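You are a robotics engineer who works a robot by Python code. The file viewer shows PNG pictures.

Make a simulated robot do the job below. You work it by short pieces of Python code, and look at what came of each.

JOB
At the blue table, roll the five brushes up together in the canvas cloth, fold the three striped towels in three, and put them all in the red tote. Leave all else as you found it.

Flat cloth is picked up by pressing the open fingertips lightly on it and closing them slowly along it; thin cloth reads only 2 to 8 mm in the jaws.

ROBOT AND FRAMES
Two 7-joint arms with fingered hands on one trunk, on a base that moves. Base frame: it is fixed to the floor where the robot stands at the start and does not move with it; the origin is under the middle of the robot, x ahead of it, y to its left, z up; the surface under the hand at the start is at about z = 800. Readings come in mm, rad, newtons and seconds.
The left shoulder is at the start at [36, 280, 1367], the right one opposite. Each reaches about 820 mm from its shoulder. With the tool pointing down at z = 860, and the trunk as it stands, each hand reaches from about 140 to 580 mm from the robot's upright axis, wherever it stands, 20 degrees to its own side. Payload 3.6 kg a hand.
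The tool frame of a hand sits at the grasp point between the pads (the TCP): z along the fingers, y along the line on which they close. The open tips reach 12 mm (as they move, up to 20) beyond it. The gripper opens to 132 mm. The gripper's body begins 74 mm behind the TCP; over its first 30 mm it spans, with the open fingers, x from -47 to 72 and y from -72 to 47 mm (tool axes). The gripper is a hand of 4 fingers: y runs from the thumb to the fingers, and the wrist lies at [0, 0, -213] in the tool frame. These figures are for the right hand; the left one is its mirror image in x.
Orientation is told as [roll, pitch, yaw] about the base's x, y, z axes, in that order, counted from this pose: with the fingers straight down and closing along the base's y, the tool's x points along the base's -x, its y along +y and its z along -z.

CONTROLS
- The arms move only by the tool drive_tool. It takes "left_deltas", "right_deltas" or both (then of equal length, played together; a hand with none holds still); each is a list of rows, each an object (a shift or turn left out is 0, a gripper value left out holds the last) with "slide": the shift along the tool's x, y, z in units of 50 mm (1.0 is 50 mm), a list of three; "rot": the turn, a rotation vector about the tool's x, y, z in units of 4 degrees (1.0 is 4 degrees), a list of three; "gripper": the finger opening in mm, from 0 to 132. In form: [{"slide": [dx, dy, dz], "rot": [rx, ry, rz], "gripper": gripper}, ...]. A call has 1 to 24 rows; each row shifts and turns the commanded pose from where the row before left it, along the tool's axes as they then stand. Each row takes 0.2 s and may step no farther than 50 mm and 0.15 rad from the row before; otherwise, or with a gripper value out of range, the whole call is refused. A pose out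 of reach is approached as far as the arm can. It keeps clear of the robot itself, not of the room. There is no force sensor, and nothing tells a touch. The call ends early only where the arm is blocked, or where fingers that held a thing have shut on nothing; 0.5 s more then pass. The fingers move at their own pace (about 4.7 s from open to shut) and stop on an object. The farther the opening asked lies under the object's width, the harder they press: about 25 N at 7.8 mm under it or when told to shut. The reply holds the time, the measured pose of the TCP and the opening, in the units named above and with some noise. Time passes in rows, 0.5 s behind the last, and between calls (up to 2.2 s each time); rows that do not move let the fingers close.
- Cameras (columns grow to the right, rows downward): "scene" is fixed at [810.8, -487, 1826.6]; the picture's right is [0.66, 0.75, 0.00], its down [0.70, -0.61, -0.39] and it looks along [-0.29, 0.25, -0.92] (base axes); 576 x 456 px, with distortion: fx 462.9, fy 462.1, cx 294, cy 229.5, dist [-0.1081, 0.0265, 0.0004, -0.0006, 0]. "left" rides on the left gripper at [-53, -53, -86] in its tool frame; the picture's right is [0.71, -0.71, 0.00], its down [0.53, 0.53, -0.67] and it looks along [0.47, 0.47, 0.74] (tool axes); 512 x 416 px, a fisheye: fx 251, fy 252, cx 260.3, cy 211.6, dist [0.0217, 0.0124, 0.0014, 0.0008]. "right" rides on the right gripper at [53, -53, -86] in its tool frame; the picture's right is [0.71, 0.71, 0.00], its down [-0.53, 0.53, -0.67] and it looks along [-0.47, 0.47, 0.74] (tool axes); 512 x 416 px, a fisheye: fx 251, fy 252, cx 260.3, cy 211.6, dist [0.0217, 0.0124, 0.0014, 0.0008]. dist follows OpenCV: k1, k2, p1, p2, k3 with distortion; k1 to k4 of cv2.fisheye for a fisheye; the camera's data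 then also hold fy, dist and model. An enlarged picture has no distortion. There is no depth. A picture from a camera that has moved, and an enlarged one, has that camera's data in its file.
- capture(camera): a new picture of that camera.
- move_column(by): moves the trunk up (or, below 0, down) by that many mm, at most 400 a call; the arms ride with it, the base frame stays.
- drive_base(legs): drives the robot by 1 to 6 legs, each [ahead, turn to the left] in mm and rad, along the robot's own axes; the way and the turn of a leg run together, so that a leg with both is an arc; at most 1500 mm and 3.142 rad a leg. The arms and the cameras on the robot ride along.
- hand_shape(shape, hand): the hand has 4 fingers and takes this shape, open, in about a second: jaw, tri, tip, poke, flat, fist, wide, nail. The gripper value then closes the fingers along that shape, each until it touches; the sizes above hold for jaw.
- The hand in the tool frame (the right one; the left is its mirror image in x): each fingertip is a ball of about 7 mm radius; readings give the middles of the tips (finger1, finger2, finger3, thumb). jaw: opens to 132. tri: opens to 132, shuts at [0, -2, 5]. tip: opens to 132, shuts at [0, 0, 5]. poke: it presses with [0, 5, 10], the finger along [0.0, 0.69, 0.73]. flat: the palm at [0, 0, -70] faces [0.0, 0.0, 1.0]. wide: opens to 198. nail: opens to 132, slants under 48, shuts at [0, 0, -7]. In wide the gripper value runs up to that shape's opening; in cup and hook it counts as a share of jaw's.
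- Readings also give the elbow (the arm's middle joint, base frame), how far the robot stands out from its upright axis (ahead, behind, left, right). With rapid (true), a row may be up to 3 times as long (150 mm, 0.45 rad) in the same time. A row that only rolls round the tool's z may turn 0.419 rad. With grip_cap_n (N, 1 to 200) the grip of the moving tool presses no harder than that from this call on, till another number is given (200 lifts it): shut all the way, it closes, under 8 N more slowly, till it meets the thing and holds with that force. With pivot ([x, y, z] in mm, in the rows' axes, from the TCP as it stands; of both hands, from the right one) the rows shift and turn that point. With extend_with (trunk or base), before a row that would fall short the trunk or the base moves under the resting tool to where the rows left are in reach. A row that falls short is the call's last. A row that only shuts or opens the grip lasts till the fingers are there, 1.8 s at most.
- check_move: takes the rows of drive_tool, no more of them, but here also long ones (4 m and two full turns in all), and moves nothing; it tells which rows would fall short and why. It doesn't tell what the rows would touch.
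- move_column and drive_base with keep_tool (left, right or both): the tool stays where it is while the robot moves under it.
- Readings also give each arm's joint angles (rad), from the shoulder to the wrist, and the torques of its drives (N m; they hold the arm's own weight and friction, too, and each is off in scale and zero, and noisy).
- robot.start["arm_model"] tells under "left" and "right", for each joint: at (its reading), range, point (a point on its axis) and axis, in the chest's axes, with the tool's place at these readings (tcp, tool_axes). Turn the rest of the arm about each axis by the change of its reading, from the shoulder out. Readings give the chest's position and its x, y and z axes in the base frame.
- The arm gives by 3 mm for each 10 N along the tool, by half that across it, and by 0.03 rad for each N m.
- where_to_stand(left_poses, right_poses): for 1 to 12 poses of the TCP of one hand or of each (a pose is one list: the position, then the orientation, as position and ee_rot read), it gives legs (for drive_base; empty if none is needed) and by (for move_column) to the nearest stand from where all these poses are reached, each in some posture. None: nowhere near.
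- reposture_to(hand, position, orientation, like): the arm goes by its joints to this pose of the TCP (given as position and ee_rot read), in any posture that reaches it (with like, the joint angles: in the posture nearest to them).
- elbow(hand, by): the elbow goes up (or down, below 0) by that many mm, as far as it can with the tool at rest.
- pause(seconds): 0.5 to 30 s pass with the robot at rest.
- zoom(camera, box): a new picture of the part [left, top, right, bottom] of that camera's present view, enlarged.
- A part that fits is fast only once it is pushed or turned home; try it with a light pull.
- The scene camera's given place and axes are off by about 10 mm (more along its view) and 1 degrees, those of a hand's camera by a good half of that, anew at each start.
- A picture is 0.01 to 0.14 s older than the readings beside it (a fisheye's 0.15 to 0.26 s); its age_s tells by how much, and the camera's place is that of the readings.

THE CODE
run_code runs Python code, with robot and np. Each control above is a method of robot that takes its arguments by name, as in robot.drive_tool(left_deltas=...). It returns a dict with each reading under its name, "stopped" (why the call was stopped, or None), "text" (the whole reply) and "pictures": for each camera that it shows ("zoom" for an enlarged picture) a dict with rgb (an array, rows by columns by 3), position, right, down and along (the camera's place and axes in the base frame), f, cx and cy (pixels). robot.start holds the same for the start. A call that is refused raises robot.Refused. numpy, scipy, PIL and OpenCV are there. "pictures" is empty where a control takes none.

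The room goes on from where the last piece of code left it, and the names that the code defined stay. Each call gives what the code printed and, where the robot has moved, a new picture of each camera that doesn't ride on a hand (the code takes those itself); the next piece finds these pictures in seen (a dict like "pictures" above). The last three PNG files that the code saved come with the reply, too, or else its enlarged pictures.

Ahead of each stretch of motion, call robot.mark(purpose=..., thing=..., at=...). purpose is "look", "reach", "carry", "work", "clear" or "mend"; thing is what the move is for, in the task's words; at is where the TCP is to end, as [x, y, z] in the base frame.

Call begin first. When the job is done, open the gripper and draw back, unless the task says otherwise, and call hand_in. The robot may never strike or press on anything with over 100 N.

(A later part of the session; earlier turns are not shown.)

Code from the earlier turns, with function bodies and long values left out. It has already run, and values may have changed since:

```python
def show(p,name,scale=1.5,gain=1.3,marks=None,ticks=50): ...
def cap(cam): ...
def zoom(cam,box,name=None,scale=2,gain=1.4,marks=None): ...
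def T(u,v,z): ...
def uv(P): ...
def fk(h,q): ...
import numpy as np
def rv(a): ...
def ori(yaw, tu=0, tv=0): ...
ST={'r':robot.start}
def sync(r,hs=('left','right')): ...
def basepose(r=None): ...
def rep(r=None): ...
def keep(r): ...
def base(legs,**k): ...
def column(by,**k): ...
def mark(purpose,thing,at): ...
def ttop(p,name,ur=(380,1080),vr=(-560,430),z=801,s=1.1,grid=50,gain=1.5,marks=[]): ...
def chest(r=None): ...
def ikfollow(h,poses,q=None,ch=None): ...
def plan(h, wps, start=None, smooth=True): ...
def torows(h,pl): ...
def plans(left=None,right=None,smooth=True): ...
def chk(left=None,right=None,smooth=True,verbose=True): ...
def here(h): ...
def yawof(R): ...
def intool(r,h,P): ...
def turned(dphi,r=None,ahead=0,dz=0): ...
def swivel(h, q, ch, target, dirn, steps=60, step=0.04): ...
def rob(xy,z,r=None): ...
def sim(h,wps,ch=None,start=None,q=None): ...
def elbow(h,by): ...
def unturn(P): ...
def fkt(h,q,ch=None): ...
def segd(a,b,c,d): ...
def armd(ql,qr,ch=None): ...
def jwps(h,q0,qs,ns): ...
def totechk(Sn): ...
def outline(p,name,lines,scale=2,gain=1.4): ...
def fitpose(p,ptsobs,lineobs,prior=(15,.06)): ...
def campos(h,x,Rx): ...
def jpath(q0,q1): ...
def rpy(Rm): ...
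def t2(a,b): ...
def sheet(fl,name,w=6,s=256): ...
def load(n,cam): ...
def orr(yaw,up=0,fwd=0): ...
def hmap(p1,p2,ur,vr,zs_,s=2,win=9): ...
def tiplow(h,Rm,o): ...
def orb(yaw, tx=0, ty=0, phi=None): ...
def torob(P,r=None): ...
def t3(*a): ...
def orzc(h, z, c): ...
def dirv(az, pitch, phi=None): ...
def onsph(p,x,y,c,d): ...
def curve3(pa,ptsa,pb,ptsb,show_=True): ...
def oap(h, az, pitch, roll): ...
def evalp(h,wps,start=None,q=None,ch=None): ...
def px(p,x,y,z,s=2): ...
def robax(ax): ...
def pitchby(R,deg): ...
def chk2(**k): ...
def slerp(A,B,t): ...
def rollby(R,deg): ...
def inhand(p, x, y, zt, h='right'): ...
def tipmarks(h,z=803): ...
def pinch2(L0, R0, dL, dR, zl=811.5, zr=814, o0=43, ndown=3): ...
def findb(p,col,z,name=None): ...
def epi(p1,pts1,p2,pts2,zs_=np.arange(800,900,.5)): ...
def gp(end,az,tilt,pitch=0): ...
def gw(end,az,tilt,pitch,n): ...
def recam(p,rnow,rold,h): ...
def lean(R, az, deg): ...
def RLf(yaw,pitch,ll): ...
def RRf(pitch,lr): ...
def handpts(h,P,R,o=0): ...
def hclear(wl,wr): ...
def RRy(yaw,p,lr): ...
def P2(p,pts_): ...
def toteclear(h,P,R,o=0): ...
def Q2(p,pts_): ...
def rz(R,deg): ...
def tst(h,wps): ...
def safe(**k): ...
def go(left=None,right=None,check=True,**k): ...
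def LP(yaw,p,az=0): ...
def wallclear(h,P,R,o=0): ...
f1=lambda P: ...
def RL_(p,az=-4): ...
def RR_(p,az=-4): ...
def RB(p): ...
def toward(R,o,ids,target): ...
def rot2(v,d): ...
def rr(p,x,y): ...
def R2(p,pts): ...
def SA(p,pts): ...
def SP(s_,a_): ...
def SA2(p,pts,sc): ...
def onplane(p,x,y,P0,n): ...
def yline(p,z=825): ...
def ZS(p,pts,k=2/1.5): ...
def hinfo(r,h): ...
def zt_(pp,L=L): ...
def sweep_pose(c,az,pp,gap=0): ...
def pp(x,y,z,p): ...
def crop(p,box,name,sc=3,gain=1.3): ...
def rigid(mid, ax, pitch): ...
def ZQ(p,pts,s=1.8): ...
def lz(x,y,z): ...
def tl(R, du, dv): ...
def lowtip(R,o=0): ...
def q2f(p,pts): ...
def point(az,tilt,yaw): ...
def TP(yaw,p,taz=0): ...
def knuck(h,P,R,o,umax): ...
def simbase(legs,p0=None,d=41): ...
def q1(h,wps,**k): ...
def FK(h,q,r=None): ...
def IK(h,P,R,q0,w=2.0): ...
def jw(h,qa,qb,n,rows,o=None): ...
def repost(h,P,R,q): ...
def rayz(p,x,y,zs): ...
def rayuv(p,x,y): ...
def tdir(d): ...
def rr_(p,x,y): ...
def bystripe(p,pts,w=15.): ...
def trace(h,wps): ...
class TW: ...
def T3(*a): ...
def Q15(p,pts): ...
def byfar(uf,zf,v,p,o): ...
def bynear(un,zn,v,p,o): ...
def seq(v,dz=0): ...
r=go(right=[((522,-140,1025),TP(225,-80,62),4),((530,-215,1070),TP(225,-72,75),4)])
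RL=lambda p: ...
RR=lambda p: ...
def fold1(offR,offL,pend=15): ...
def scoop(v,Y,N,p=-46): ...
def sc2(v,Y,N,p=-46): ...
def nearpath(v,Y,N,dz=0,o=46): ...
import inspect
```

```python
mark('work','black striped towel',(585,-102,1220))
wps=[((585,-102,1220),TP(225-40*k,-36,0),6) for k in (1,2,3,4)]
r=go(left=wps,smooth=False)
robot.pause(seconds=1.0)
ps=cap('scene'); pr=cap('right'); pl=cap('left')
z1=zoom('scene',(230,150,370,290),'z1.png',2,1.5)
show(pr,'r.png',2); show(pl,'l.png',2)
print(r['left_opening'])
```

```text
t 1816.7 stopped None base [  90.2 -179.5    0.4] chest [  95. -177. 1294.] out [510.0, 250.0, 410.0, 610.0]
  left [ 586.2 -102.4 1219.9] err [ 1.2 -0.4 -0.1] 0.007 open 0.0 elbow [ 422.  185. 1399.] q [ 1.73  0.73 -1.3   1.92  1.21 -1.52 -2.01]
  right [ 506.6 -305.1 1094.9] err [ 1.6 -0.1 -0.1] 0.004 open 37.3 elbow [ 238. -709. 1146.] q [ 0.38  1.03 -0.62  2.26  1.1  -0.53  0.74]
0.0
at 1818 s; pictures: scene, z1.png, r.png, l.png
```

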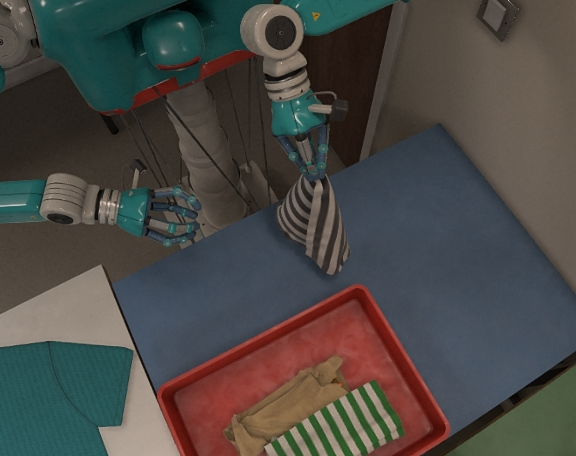

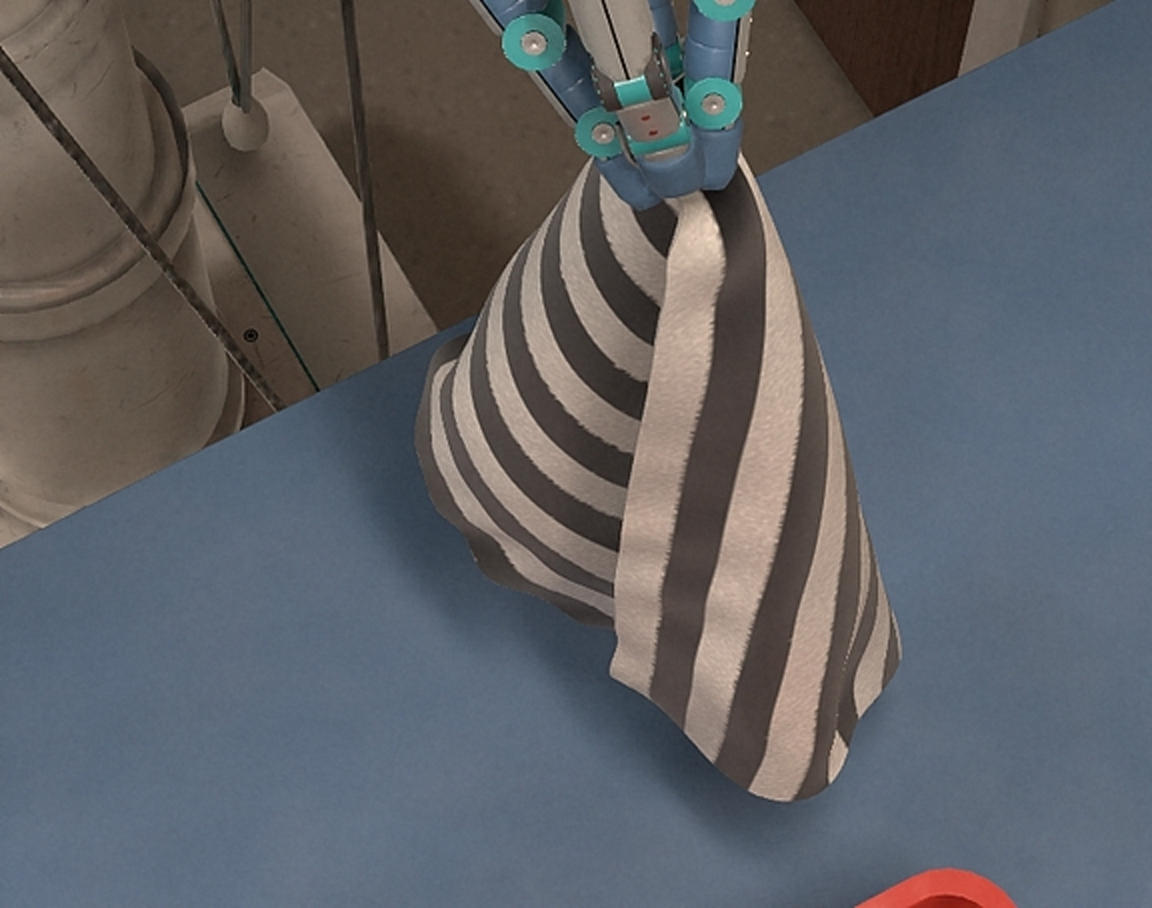

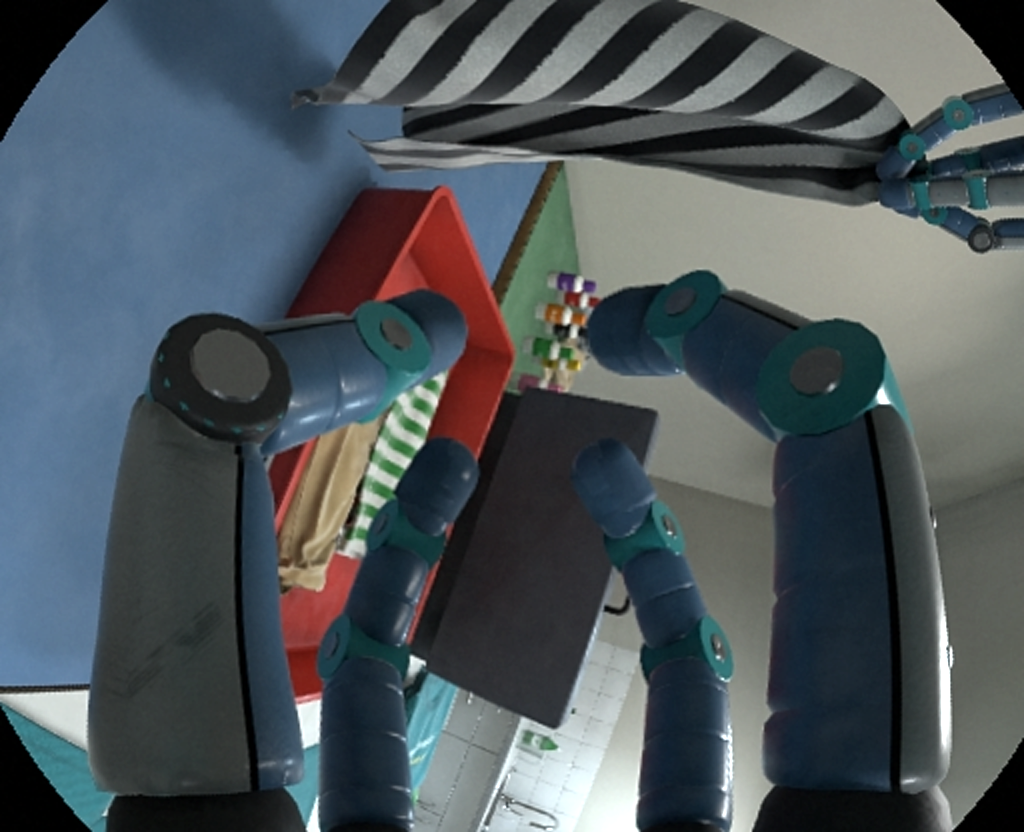

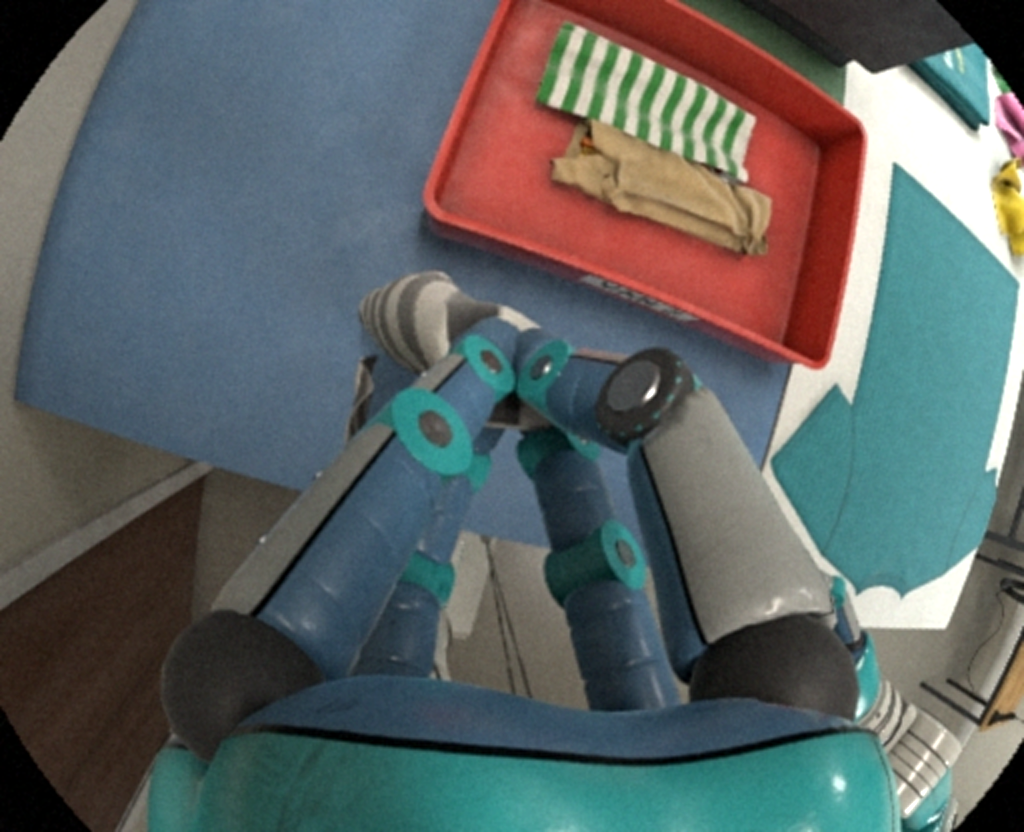

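```python
for yaw,az,p,P1 in ((105,-90,-36,(570,-130,1220)),(95,-80,-30,(570,-130,1220)),(85,-70,-30,(570,-130,1220)),(100,-90,-30,(550,-150,1220))):
    P0=np.array((585,-102,1220.));P1=np.array(P1)
    wps=[(tuple(P0+(P1-P0)*k/3),TP(65+(yaw-65)*k/3,-36+(p+36)*k/3,az*k/3),5) for k in (1,2,3)]
    try: trace('left',wps[:]);
    except Exception as e: print(e)
z3=zoom('left',(130,110,290,240),'z3.png',2,1.6)
```

```text
left (np.float64(580.0), np.float64(-111.33333333333333), np.float64(1220.0)) q [ 1.61  0.87 -1.21  1.98  1.27 -1.24 -2.34] elb [ 409.  233. 1377.]
left (np.float64(575.0), np.float64(-120.66666666666667), np.float64(1220.0)) q [ 1.51  0.91 -1.13  1.87  1.57 -1.08 -2.85] elb [ 403.  253. 1354.]
left (np.float64(570.0), np.float64(-130.0), np.float64(1220.0)) q [ 1.25  0.65 -0.69  1.61  1.67 -1.48 -3.  ] elb [ 423.  209. 1265.]
vmax 253 err 0.1
left (np.float64(580.0), np.float64(-111.33333333333333), np.float64(1220.0)) q [ 1.63  0.84 -1.22  1.96  1.29 -1.28 -2.35] elb [ 412.  224. 1381.]
left (np.float64(575.0), np.float64(-120.66666666666667), np.float64(1220.0)) q [ 1.56  0.87 -1.15  1.86  1.54 -1.16 -2.81] elb [ 409.  239. 1365.]
left (np.float64(570.0), np.float64(-130.0), np.float64(1220.0)) q [ 1.38  0.71 -0.86  1.66  1.65 -1.41 -3.  ] elb [ 424.  215. 1304.]
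vmax 239 err 0.1
left (np.float64(580.0), np.float64(-111.33333333333333), np.float64(1220.0)) q [ 1.65  0.83 -1.24  1.96  1.28 -1.31 -2.33] elb [ 414.  219. 1385.]
left (np.float64(575.0), np.float64(-120.66666666666667), np.float64(1220.0)) q [ 1.58  0.87 -1.18  1.89  1.47 -1.18 -2.75] elb [ 410.  235. 1371.]
left (np.float64(570.0), np.float64(-130.0), np.float64(1220.0)) q [ 1.46  0.78 -0.99  1.74  1.64 -1.3  -3.  ] elb [ 419.  226. 1331.]
vmax 236 err 0.1
left (np.float64(573.3333333333334), np.float64(-118.0), np.float64(1220.0)) q [ 1.63  0.84 -1.21  1.97  1.3  -1.27 -2.36] elb [ 413.  225. 1380.]
left (np.float64(561.6666666666666), np.float64(-134.0), np.float64(1220.0)) q [ 1.55  0.85 -1.13  1.86  1.58 -1.16 -2.85] elb [ 412.  235. 1361.]
left (np.float64(550.0), np.float64(-150.0), np.float64(1220.0)) q [ 1.34  0.62 -0.79  1.64  1.65 -1.51 -3.  ] elb [ 431.  193. 1286.]
vmax 235 err 0.1
at 1820 s; pictures: z3.png
```

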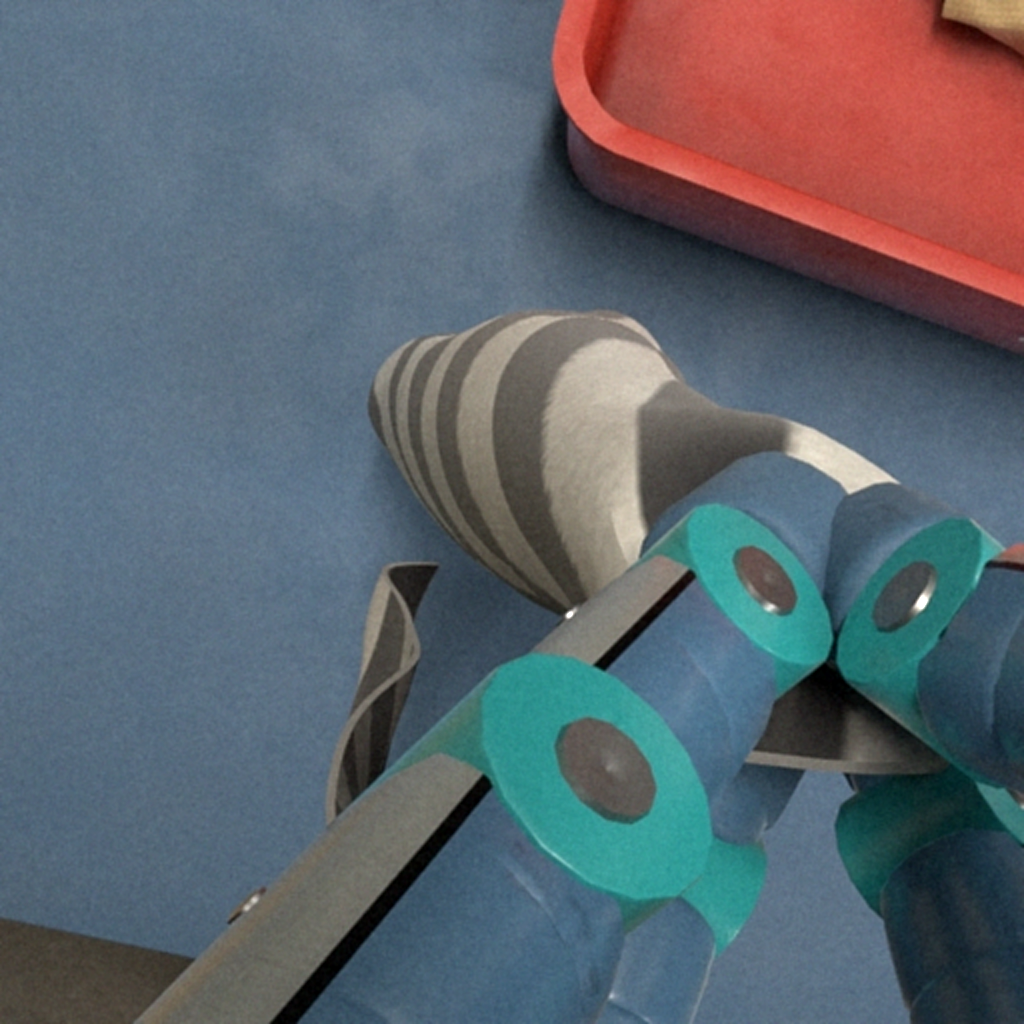

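```python
P0=np.array((585,-102,1220.));P1=np.array((535,-115,1222.))
yaw,az,p=108,-90,-34
wps=[(tuple(P0+(P1-P0)*k/3),TP(65+(yaw-65)*k/3,-36+(p+36)*k/3,az*k/3),5) for k in (1,2,3)]
trace('left',wps)
mark('work','black striped towel',tuple(P1))
r=go(left=wps)
robot.pause(seconds=1.0)
ps=cap('scene'); pr=cap('right'); pl=cap('left')
z1=zoom('scene',(220,130,360,270),'z1.png',2,1.5)
show(pr,'r.png',2); show(pl,'l.png',2)
print(r['left_opening'])
```

```text
left (np.float64(568.3333333333334), np.float64(-106.33333333333333), np.float64(1220.6666666666667)) q [ 1.61  0.89 -1.2   2.03  1.28 -1.26 -2.3 ] elb [ 406.  239. 1378.]
left (np.float64(551.6666666666666), np.float64(-110.66666666666667), np.float64(1221.3333333333333)) q [ 1.51  0.95 -1.11  1.96  1.58 -1.11 -2.76] elb [ 396.  265. 1358.]
left (np.float64(535.0), np.float64(-115.0), np.float64(1222.0)) q [ 1.24  0.73 -0.71  1.77  1.7  -1.48 -3.  ] elb [ 413.  234. 1271.]
vmax 265 err 0.0
Traceback (most recent call last):
  File "code832", line 6, in <module>
    r=go(left=wps)
  File "code304", line 7, in go
    assert 'would fall short' not in t_,[l for l in t_.split('\n') if 'short' in l]
           ^^^^^^^^^^^^^^^^^^^^^^^^^^^^
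AssertionError: ['left hand would fall short: row 14, 15 (row 14: joint 7 at its end (1 is at the shoulder); short by 3.0 mm and 0.07 rad; another posture of the arm reaches the last pose; with extend_with the robot looks for a place from which the rows are in reach)']
at 1820 s; pictures: scene
```

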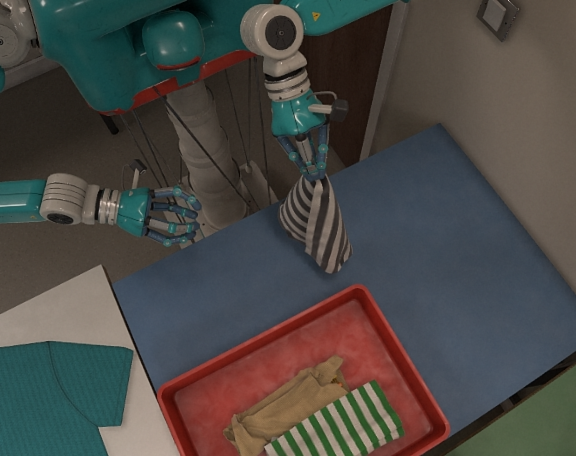

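```python
yaw,az,p=116,-88,-34
wps=[(tuple(P0+(P1-P0)*k/3),TP(65+(yaw-65)*k/3,-36+(p+36)*k/3,az*k/3),5) for k in (1,2,3)]
mark('work','black striped towel',tuple(P1))
r=go(left=wps)
robot.pause(seconds=1.0)
ps=cap('scene'); pr=cap('right'); pl=cap('left')
z1=zoom('scene',(220,130,360,270),'z1.png',2,1.5)
show(pr,'r.png',2); show(pl,'l.png',2)
print(r['left_opening'])
```

```text
t 1823.0 stopped None base [  90.2 -179.5    0.4] chest [  96. -177. 1292.] out [540.0, 250.0, 500.0, 610.0]
  left [ 536.6 -115.5 1222.5] err [ 1.6 -0.5  0.5] 0.004 open 0.0 elbow [ 407.  251. 1314.] q [ 1.37  0.85 -0.9   1.8   1.81 -1.3  -3.  ]
  right [ 506.8 -305.2 1095. ] err [ 1.8 -0.2  0. ] 0.004 open 37.3 elbow [ 239. -709. 1145.] q [ 0.39  1.03 -0.62  2.27  1.1  -0.54  0.75]
0.0
at 1825 s; pictures: scene, z1.png, r.png, l.png
```

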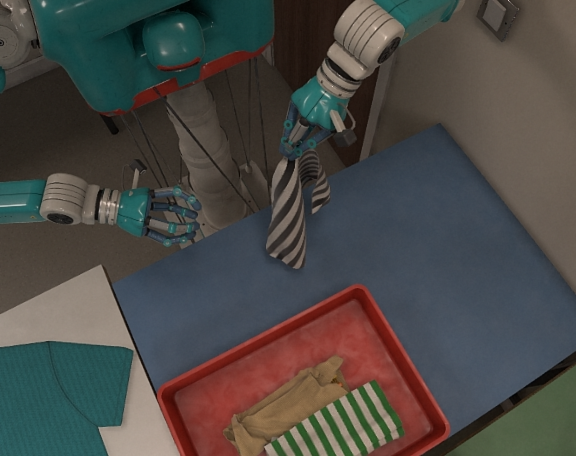

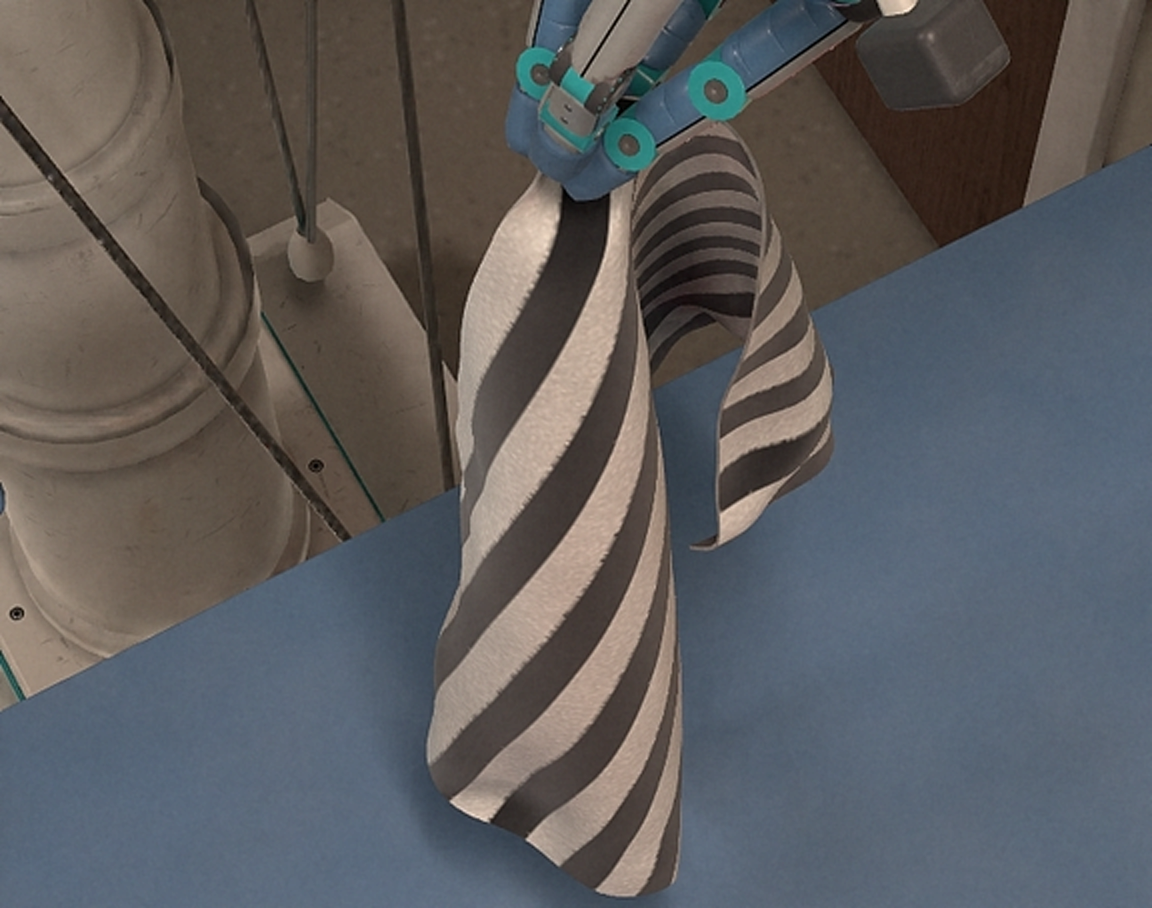

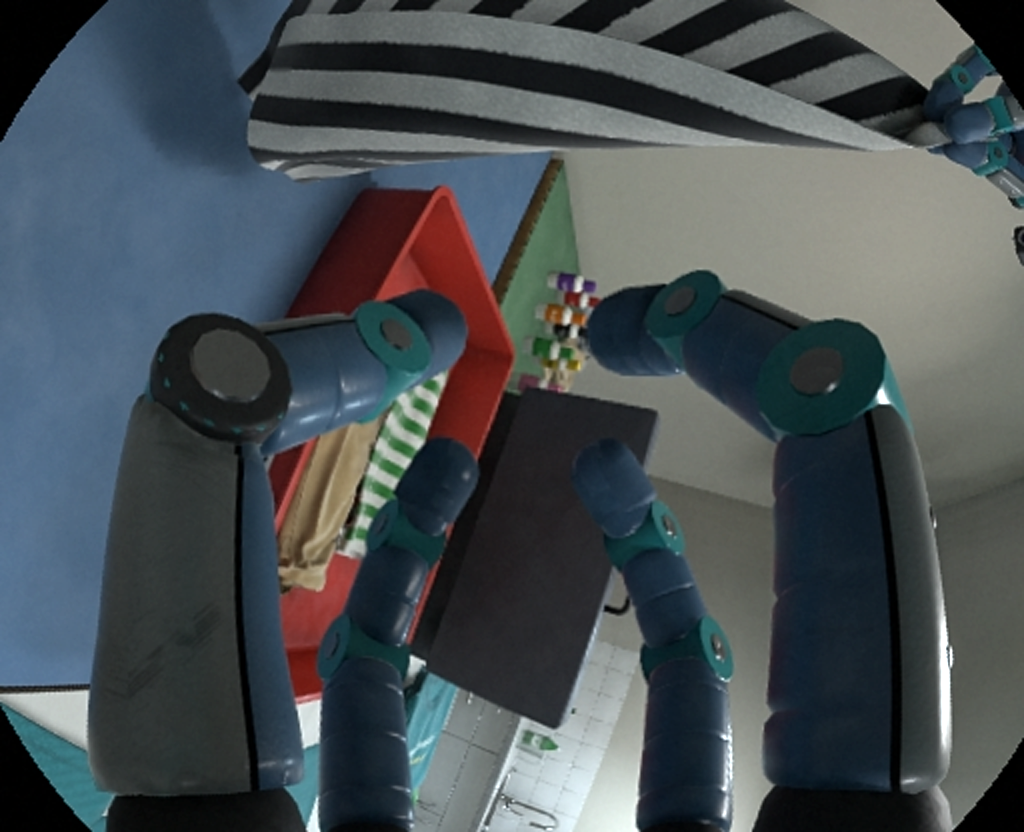

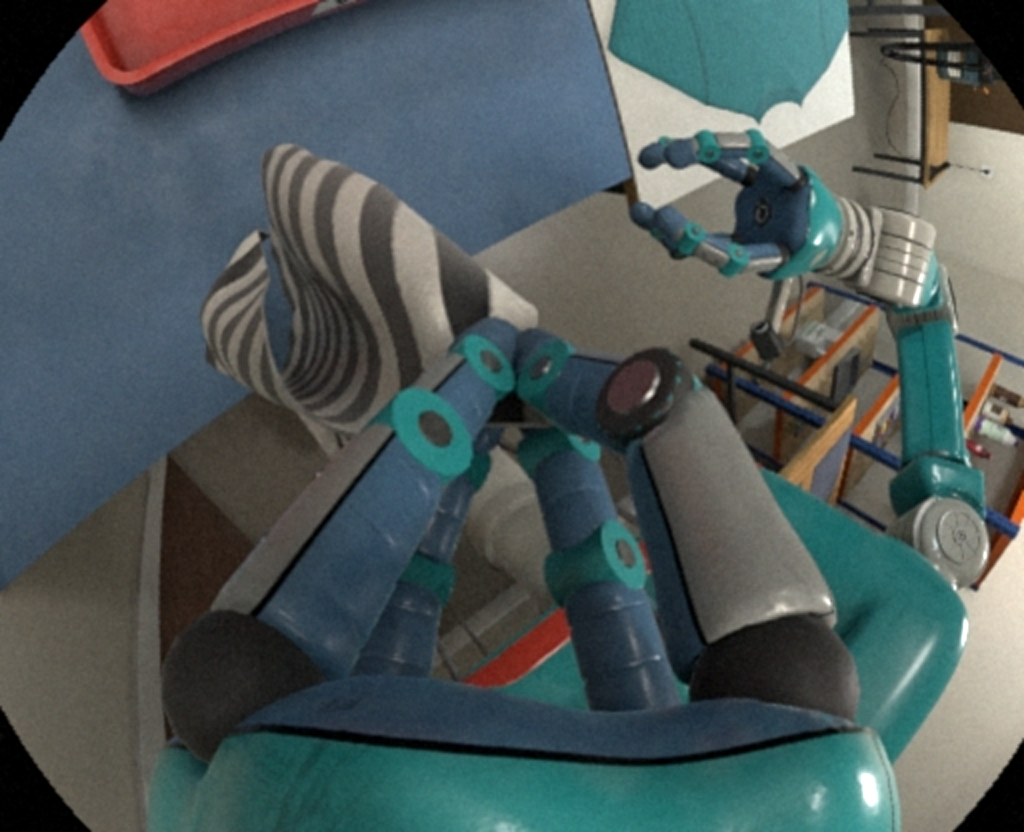

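```python
z3=zoom('left',(85,60,245,240),'z3.png',2,1.6)
z1=zoom('scene',(280,140,350,240),'z1.png',2,1.6)
print(z3['rgb'].shape,z1['rgb'].shape)
```

```text
(512, 512, 3) (454, 576, 3)
at 1826 s; pictures: z3.png, z1.png
```

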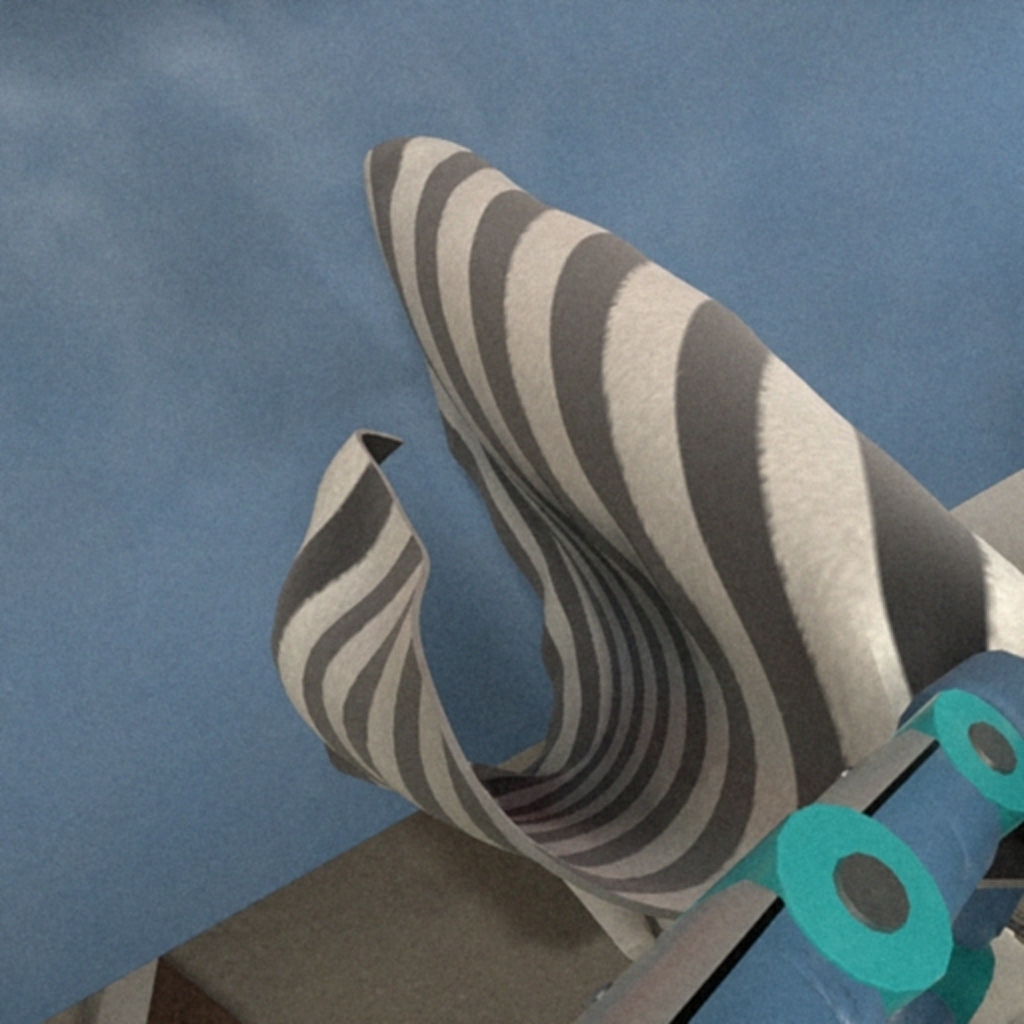

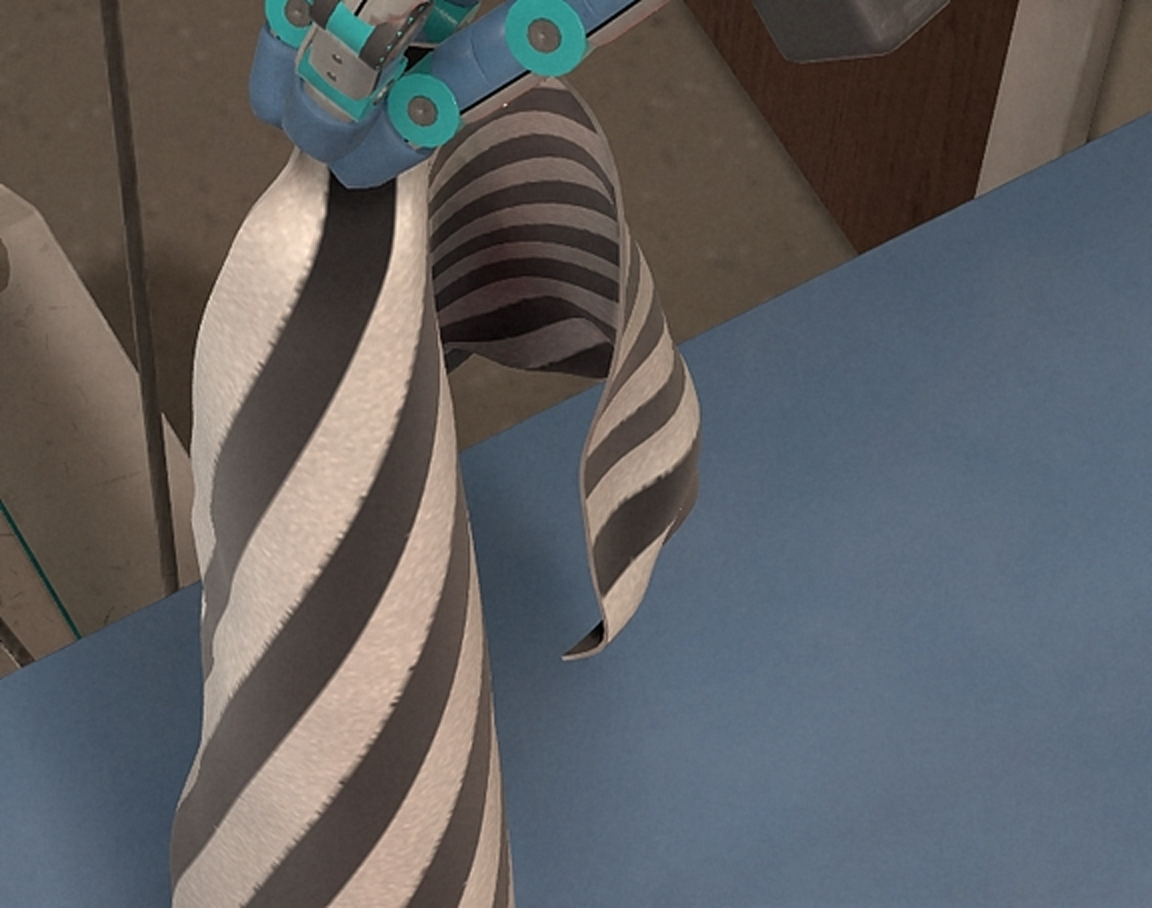

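```python
pairs={'K1':((563,658),(402,440)),'s1':((604,640),(362,434)),'s2':((603,597),(375,462)),'s3':((592,545),(393,497)),'s4':((587,500),(415,537)),'s5':((586,460),(425,560)),'outer':((700,420),(272,640))}
for k,(a,b) in pairs.items():
    print(k,end=' '); t3((z1,)+a,(z3,)+b)
# fold silhouette: rays from the left camera at chosen heights
for xy in ((367,160),(385,250),(430,365),(420,137),(600,235),(770,355)):
    o_,d_=rr_(z3,*xy)
    print(xy,[np.round(o_+d_*(z-o_[2])/d_[2]).tolist() for z in (1050,1000,950,900,850)])
for xy in ((510,880),(480,600),(455,440)):
    o_,d_=rr_(z1,*xy)
    print('scene',xy,[np.round(o_+d_*(z-o_[2])/d_[2]).tolist() for z in (1150,1100,1050,1000,950,900)])
```

```text
K1 uv [ 565.  -85. 1010.] rob [ 476.   91. 1010.] [0.3, 0.3]
s1 uv [ 571.  -79. 1024.] rob [ 482.   97. 1024.] [0.0, 0.0]
s2 uv [ 567.  -78. 1038.] rob [ 478.   98. 1038.] [0.2, 0.2]
s3 uv [ 562.  -78. 1053.] rob [ 473.   99. 1053.] [0.4, 0.4]
s4 uv [ 556.  -77. 1063.] rob [ 467.  100. 1063.] [0.1, 0.1]
s5 uv [ 555.  -77. 1078.] rob [ 465.  100. 1078.] [0.2, 0.2]
outer uv [ 551.  -45. 1061.] rob [ 461.  131. 1061.] [0.4, 0.4]
(367, 160) [[610.0, -107.0, 1050.0], [612.0, -111.0, 1000.0], [615.0, -116.0, 950.0], [617.0, -120.0, 900.0], [619.0, -124.0, 850.0]]
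(385, 250) [[598.0, -102.0, 1050.0], [597.0, -105.0, 1000.0], [597.0, -108.0, 950.0], [597.0, -111.0, 900.0], [597.0, -114.0, 850.0]]
(430, 365) [[579.0, -97.0, 1050.0], [575.0, -100.0, 1000.0], [571.0, -102.0, 950.0], [567.0, -104.0, 900.0], [564.0, -107.0, 850.0]]
(420, 137) [[610.0, -117.0, 1050.0], [613.0, -123.0, 1000.0], [615.0, -130.0, 950.0], [617.0, -136.0, 900.0], [620.0, -142.0, 850.0]]
(600, 235) [[587.0, -138.0, 1050.0], [585.0, -148.0, 1000.0], [583.0, -159.0, 950.0], [580.0, -169.0, 900.0], [578.0, -179.0, 850.0]]
(770, 355) [[555.0, -160.0, 1050.0], [547.0, -174.0, 1000.0], [538.0, -189.0, 950.0], [530.0, -203.0, 900.0], [521.0, -218.0, 850.0]]
scene (510, 880) [[653.0, -152.0, 1150.0], [636.0, -141.0, 1100.0], [619.0, -130.0, 1050.0], [602.0, -119.0, 1000.0], [585.0, -108.0, 950.0], [568.0, -97.0, 900.0]]
scene (480, 600) [[602.0, -129.0, 1150.0], [581.0, -117.0, 1100.0], [561.0, -104.0, 1050.0], [540.0, -92.0, 1000.0], [519.0, -79.0, 950.0], [499.0, -67.0, 900.0]]
scene (455, 440) [[571.0, -117.0, 1150.0], [548.0, -104.0, 1100.0], [525.0, -90.0, 1050.0], [502.0, -77.0, 1000.0], [479.0, -64.0, 950.0], [456.0, -50.0, 900.0]]
at 1826 s; pictures: none, as the robot has not moved
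```

```python
am=robot.start['arm_model']['right']
r=ST['r']
C=np.array(r['chest position']); A=np.array(r['chest axes'])
js=am['joints'] if 'joints' in am else am
print(type(js), list(am.keys()) if isinstance(am,dict) else len(am))
try:
    p1=np.array(js[1]['point']); SH=uv(C+A.T@p1); print('right shoulder',np.round(SH))
except Exception as e: print(e, am)
wl=[((466,-135,1215),TP(116,-34,-88),4),((460,-135,1165),TP(116,-34,-88),3),((490,-130,1125),TP(118,-34,-86),3),((528,-130,1103),TP(122,-34,-84),3),((560,-165,1097),TP(126,-34,-84),4)]
trace('left',wl); tst('left',wl)
for K,az in (((570,-150,885),110),((570,-150,885),95),((540,-170,885),110)):
    wr=[(K,TP(225,-62,az),14)]
    tst('right',wr)
```

```text
<class 'dict'> ['at', 'range', 'point', 'axis', 'slides', 'tcp', 'tool_axes']
1 {'at': [0.54105, 1.05941, -0.73513, 1.77099, 1.13883, -1.49383, -0.89221], 'range': [[-1.15192, 2.96706], [-0.40143, 2.56563], [-2.56563, 2.56563], [0.03491, 2.51327], [-2.86234, 2.86234], [-2.00713, 2.00713], [-3.00197, 3.00197]], 'point': [[18.9, -214.5, 1.5], [29.2, -281.7, 4.3], [64.2, -360.5, -32.2], [171.4, -530.8, -122.0], [259.2, -495.2, -141.0], [412.3, -374.0, -155.8], [412.5, -374.1, -210.8]], 'axis': [[-0.0002, -0.9553, 0.2956], [-0.8568, -0.1522, -0.4927], [0.3739, -0.8415, -0.3901], [0.3112, -0.2824, 0.9074], [0.782, 0.6187, -0.0756], [0.6208, -0.784, 0.0045], [0.0038, -0.0027, -1.0]], 'slides': [False, False, False, False, False, False, False], 'tcp': [413.1, -374.6, -368.7], 'tool_axes': [[-1.0, 0.0089, -0.0039], [0.0089, 1.0, -0.0027], [0.0038, -0.0027, -1.0]]}
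left (466, -135, 1215) q [ 1.36  0.87 -0.92  2.06  1.74 -1.24 -2.76] elb [ 404.  257. 1314.]
left (460, -135, 1165) q [ 1.27  0.86 -0.98  2.11  1.63 -1.17 -2.75] elb [ 400.  263. 1287.]
left (490, -130, 1125) q [ 1.21  0.84 -1.03  2.02  1.56 -1.12 -2.79] elb [ 397.  263. 1264.]
left (528, -130, 1103) q [ 1.19  0.8  -1.06  1.88  1.55 -1.1  -2.81] elb [ 401.  253. 1252.]
left (560, -165, 1097) q [ 1.24  0.66 -1.08  1.69  1.55 -1.1  -2.8 ] elb [ 420.  212. 1249.]
vmax 264 err 0.0
left q [ 1.24  0.66 -1.08  1.69  1.55 -1.1  -2.8 ] elbow vmax 264 zmin 1249 rob [ 332.  389. 1249.] err 0.0 ['every row is in reach']
right q [ 1.05 -0.02 -0.89  0.11  2.12 -1.36 -1.27] elbow vmax -378 zmin 1097 rob [ 301. -200. 1144.] err 4.0 ['right hand would fall short: row 14 (row 14: the arm is stretched; short by 4.0 mm and 0.017 rad; the last pose is in reach with the trunk moved by -100.0 mm; with extend']
right q [ 0.77  0.26 -0.9   0.89  1.97 -0.94 -0.8 ] elbow vmax -485 zmin 1083 rob [ 267. -307. 1086.] err 0.0 ['every row is in reach']
right q [ 0.83  0.25 -0.94  0.76  2.04 -1.21 -0.99] elbow vmax -475 zmin 1092 rob [ 280. -298. 1099.] err 0.0 ['every row is in reach']
at 1826 s; pictures: scene
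```

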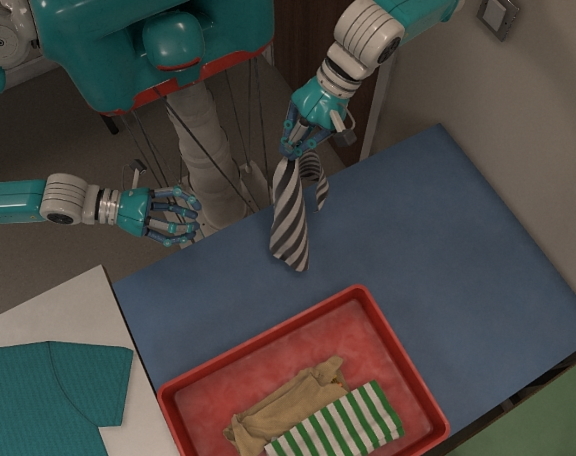

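```python
wl=[((462,-135,1218),TP(114,-34,-88),5),((452,-138,1165),TP(114,-34,-88),4),((478,-134,1128),TP(114,-34,-88),3),((512,-134,1106),TP(115,-34,-87),3),((545,-150,1100),TP(118,-34,-86),4)]
tst('left',wl)
mark('work','black striped towel',(545,-150,1100))
r=go(left=wl)
robot.pause(seconds=0.8)
ps=cap('scene'); pr=cap('right'); pl=cap('left')
z1=zoom('scene',(210,150,350,290),'z1.png',2,1.5)
show(pr,'r.png',2); show(pl,'l.png',2)
print(r['left_opening'])
```

```text
left q [ 1.22  0.72 -1.07  1.76  1.57 -1.11 -2.96] elbow vmax 263 zmin 1250 rob [ 325.  406. 1250.] err 0.0 ['every row is in reach']
t 1830.0 stopped None base [  90.2 -179.5    0.4] chest [  96. -177. 1292.] out [550.0, 250.0, 470.0, 610.0]
  left [ 545.6 -151.  1100. ] err [ 0.6 -1.  -0. ] 0.008 open 0.0 elbow [ 412.  228. 1244.] q [ 1.2   0.71 -1.04  1.76  1.56 -1.13 -2.97]
  right [ 506.7 -305.3 1094.9] err [ 1.7 -0.3 -0.1] 0.004 open 37.3 elbow [ 239. -709. 1145.] q [ 0.39  1.03 -0.62  2.27  1.1  -0.54  0.75]
0.0
at 1832 s; pictures: scene, z1.png, r.png, l.png
```

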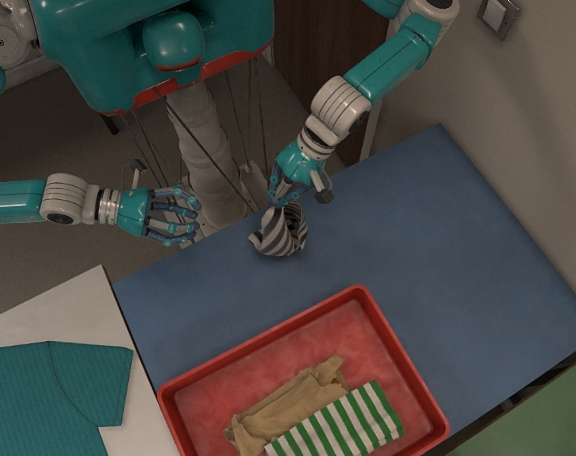

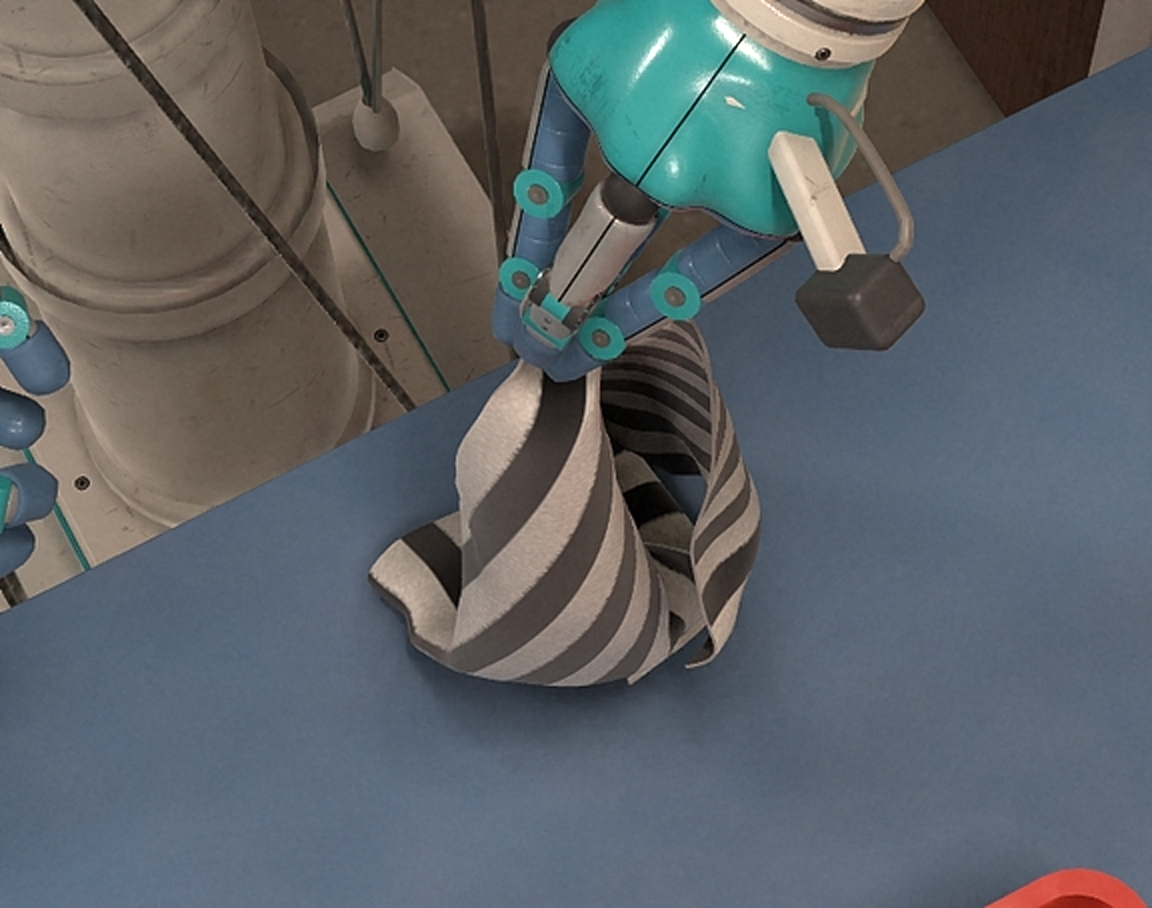

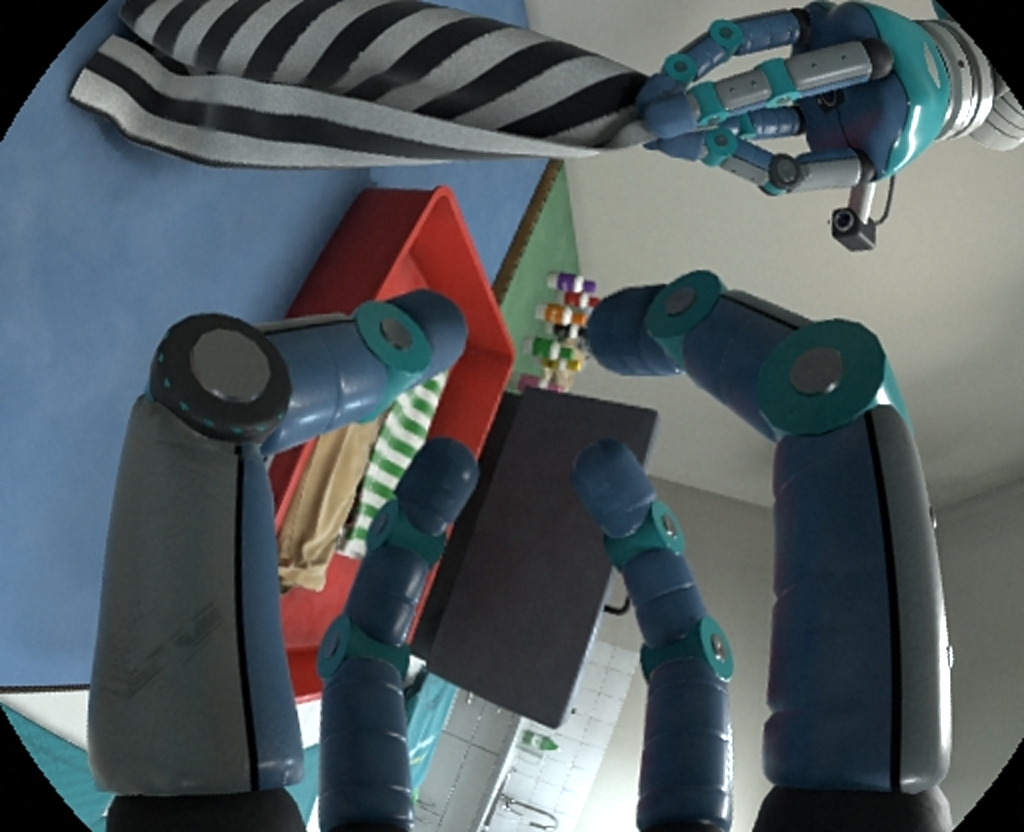

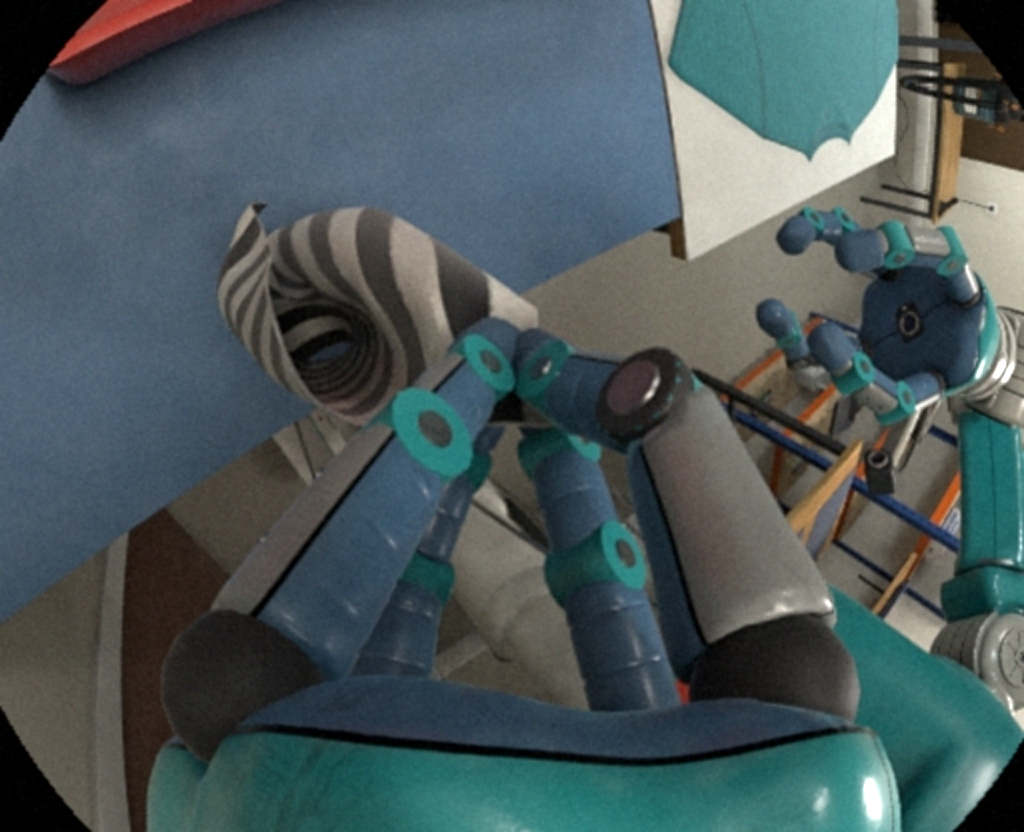

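```python
z3=zoom('left',(85,70,245,230),'z3.png',2,1.6)
z1=zoom('scene',(250,195,330,265),'z1.png',2,1.6)
```

```text
at 1833 s; pictures: z3.png, z1.png
```

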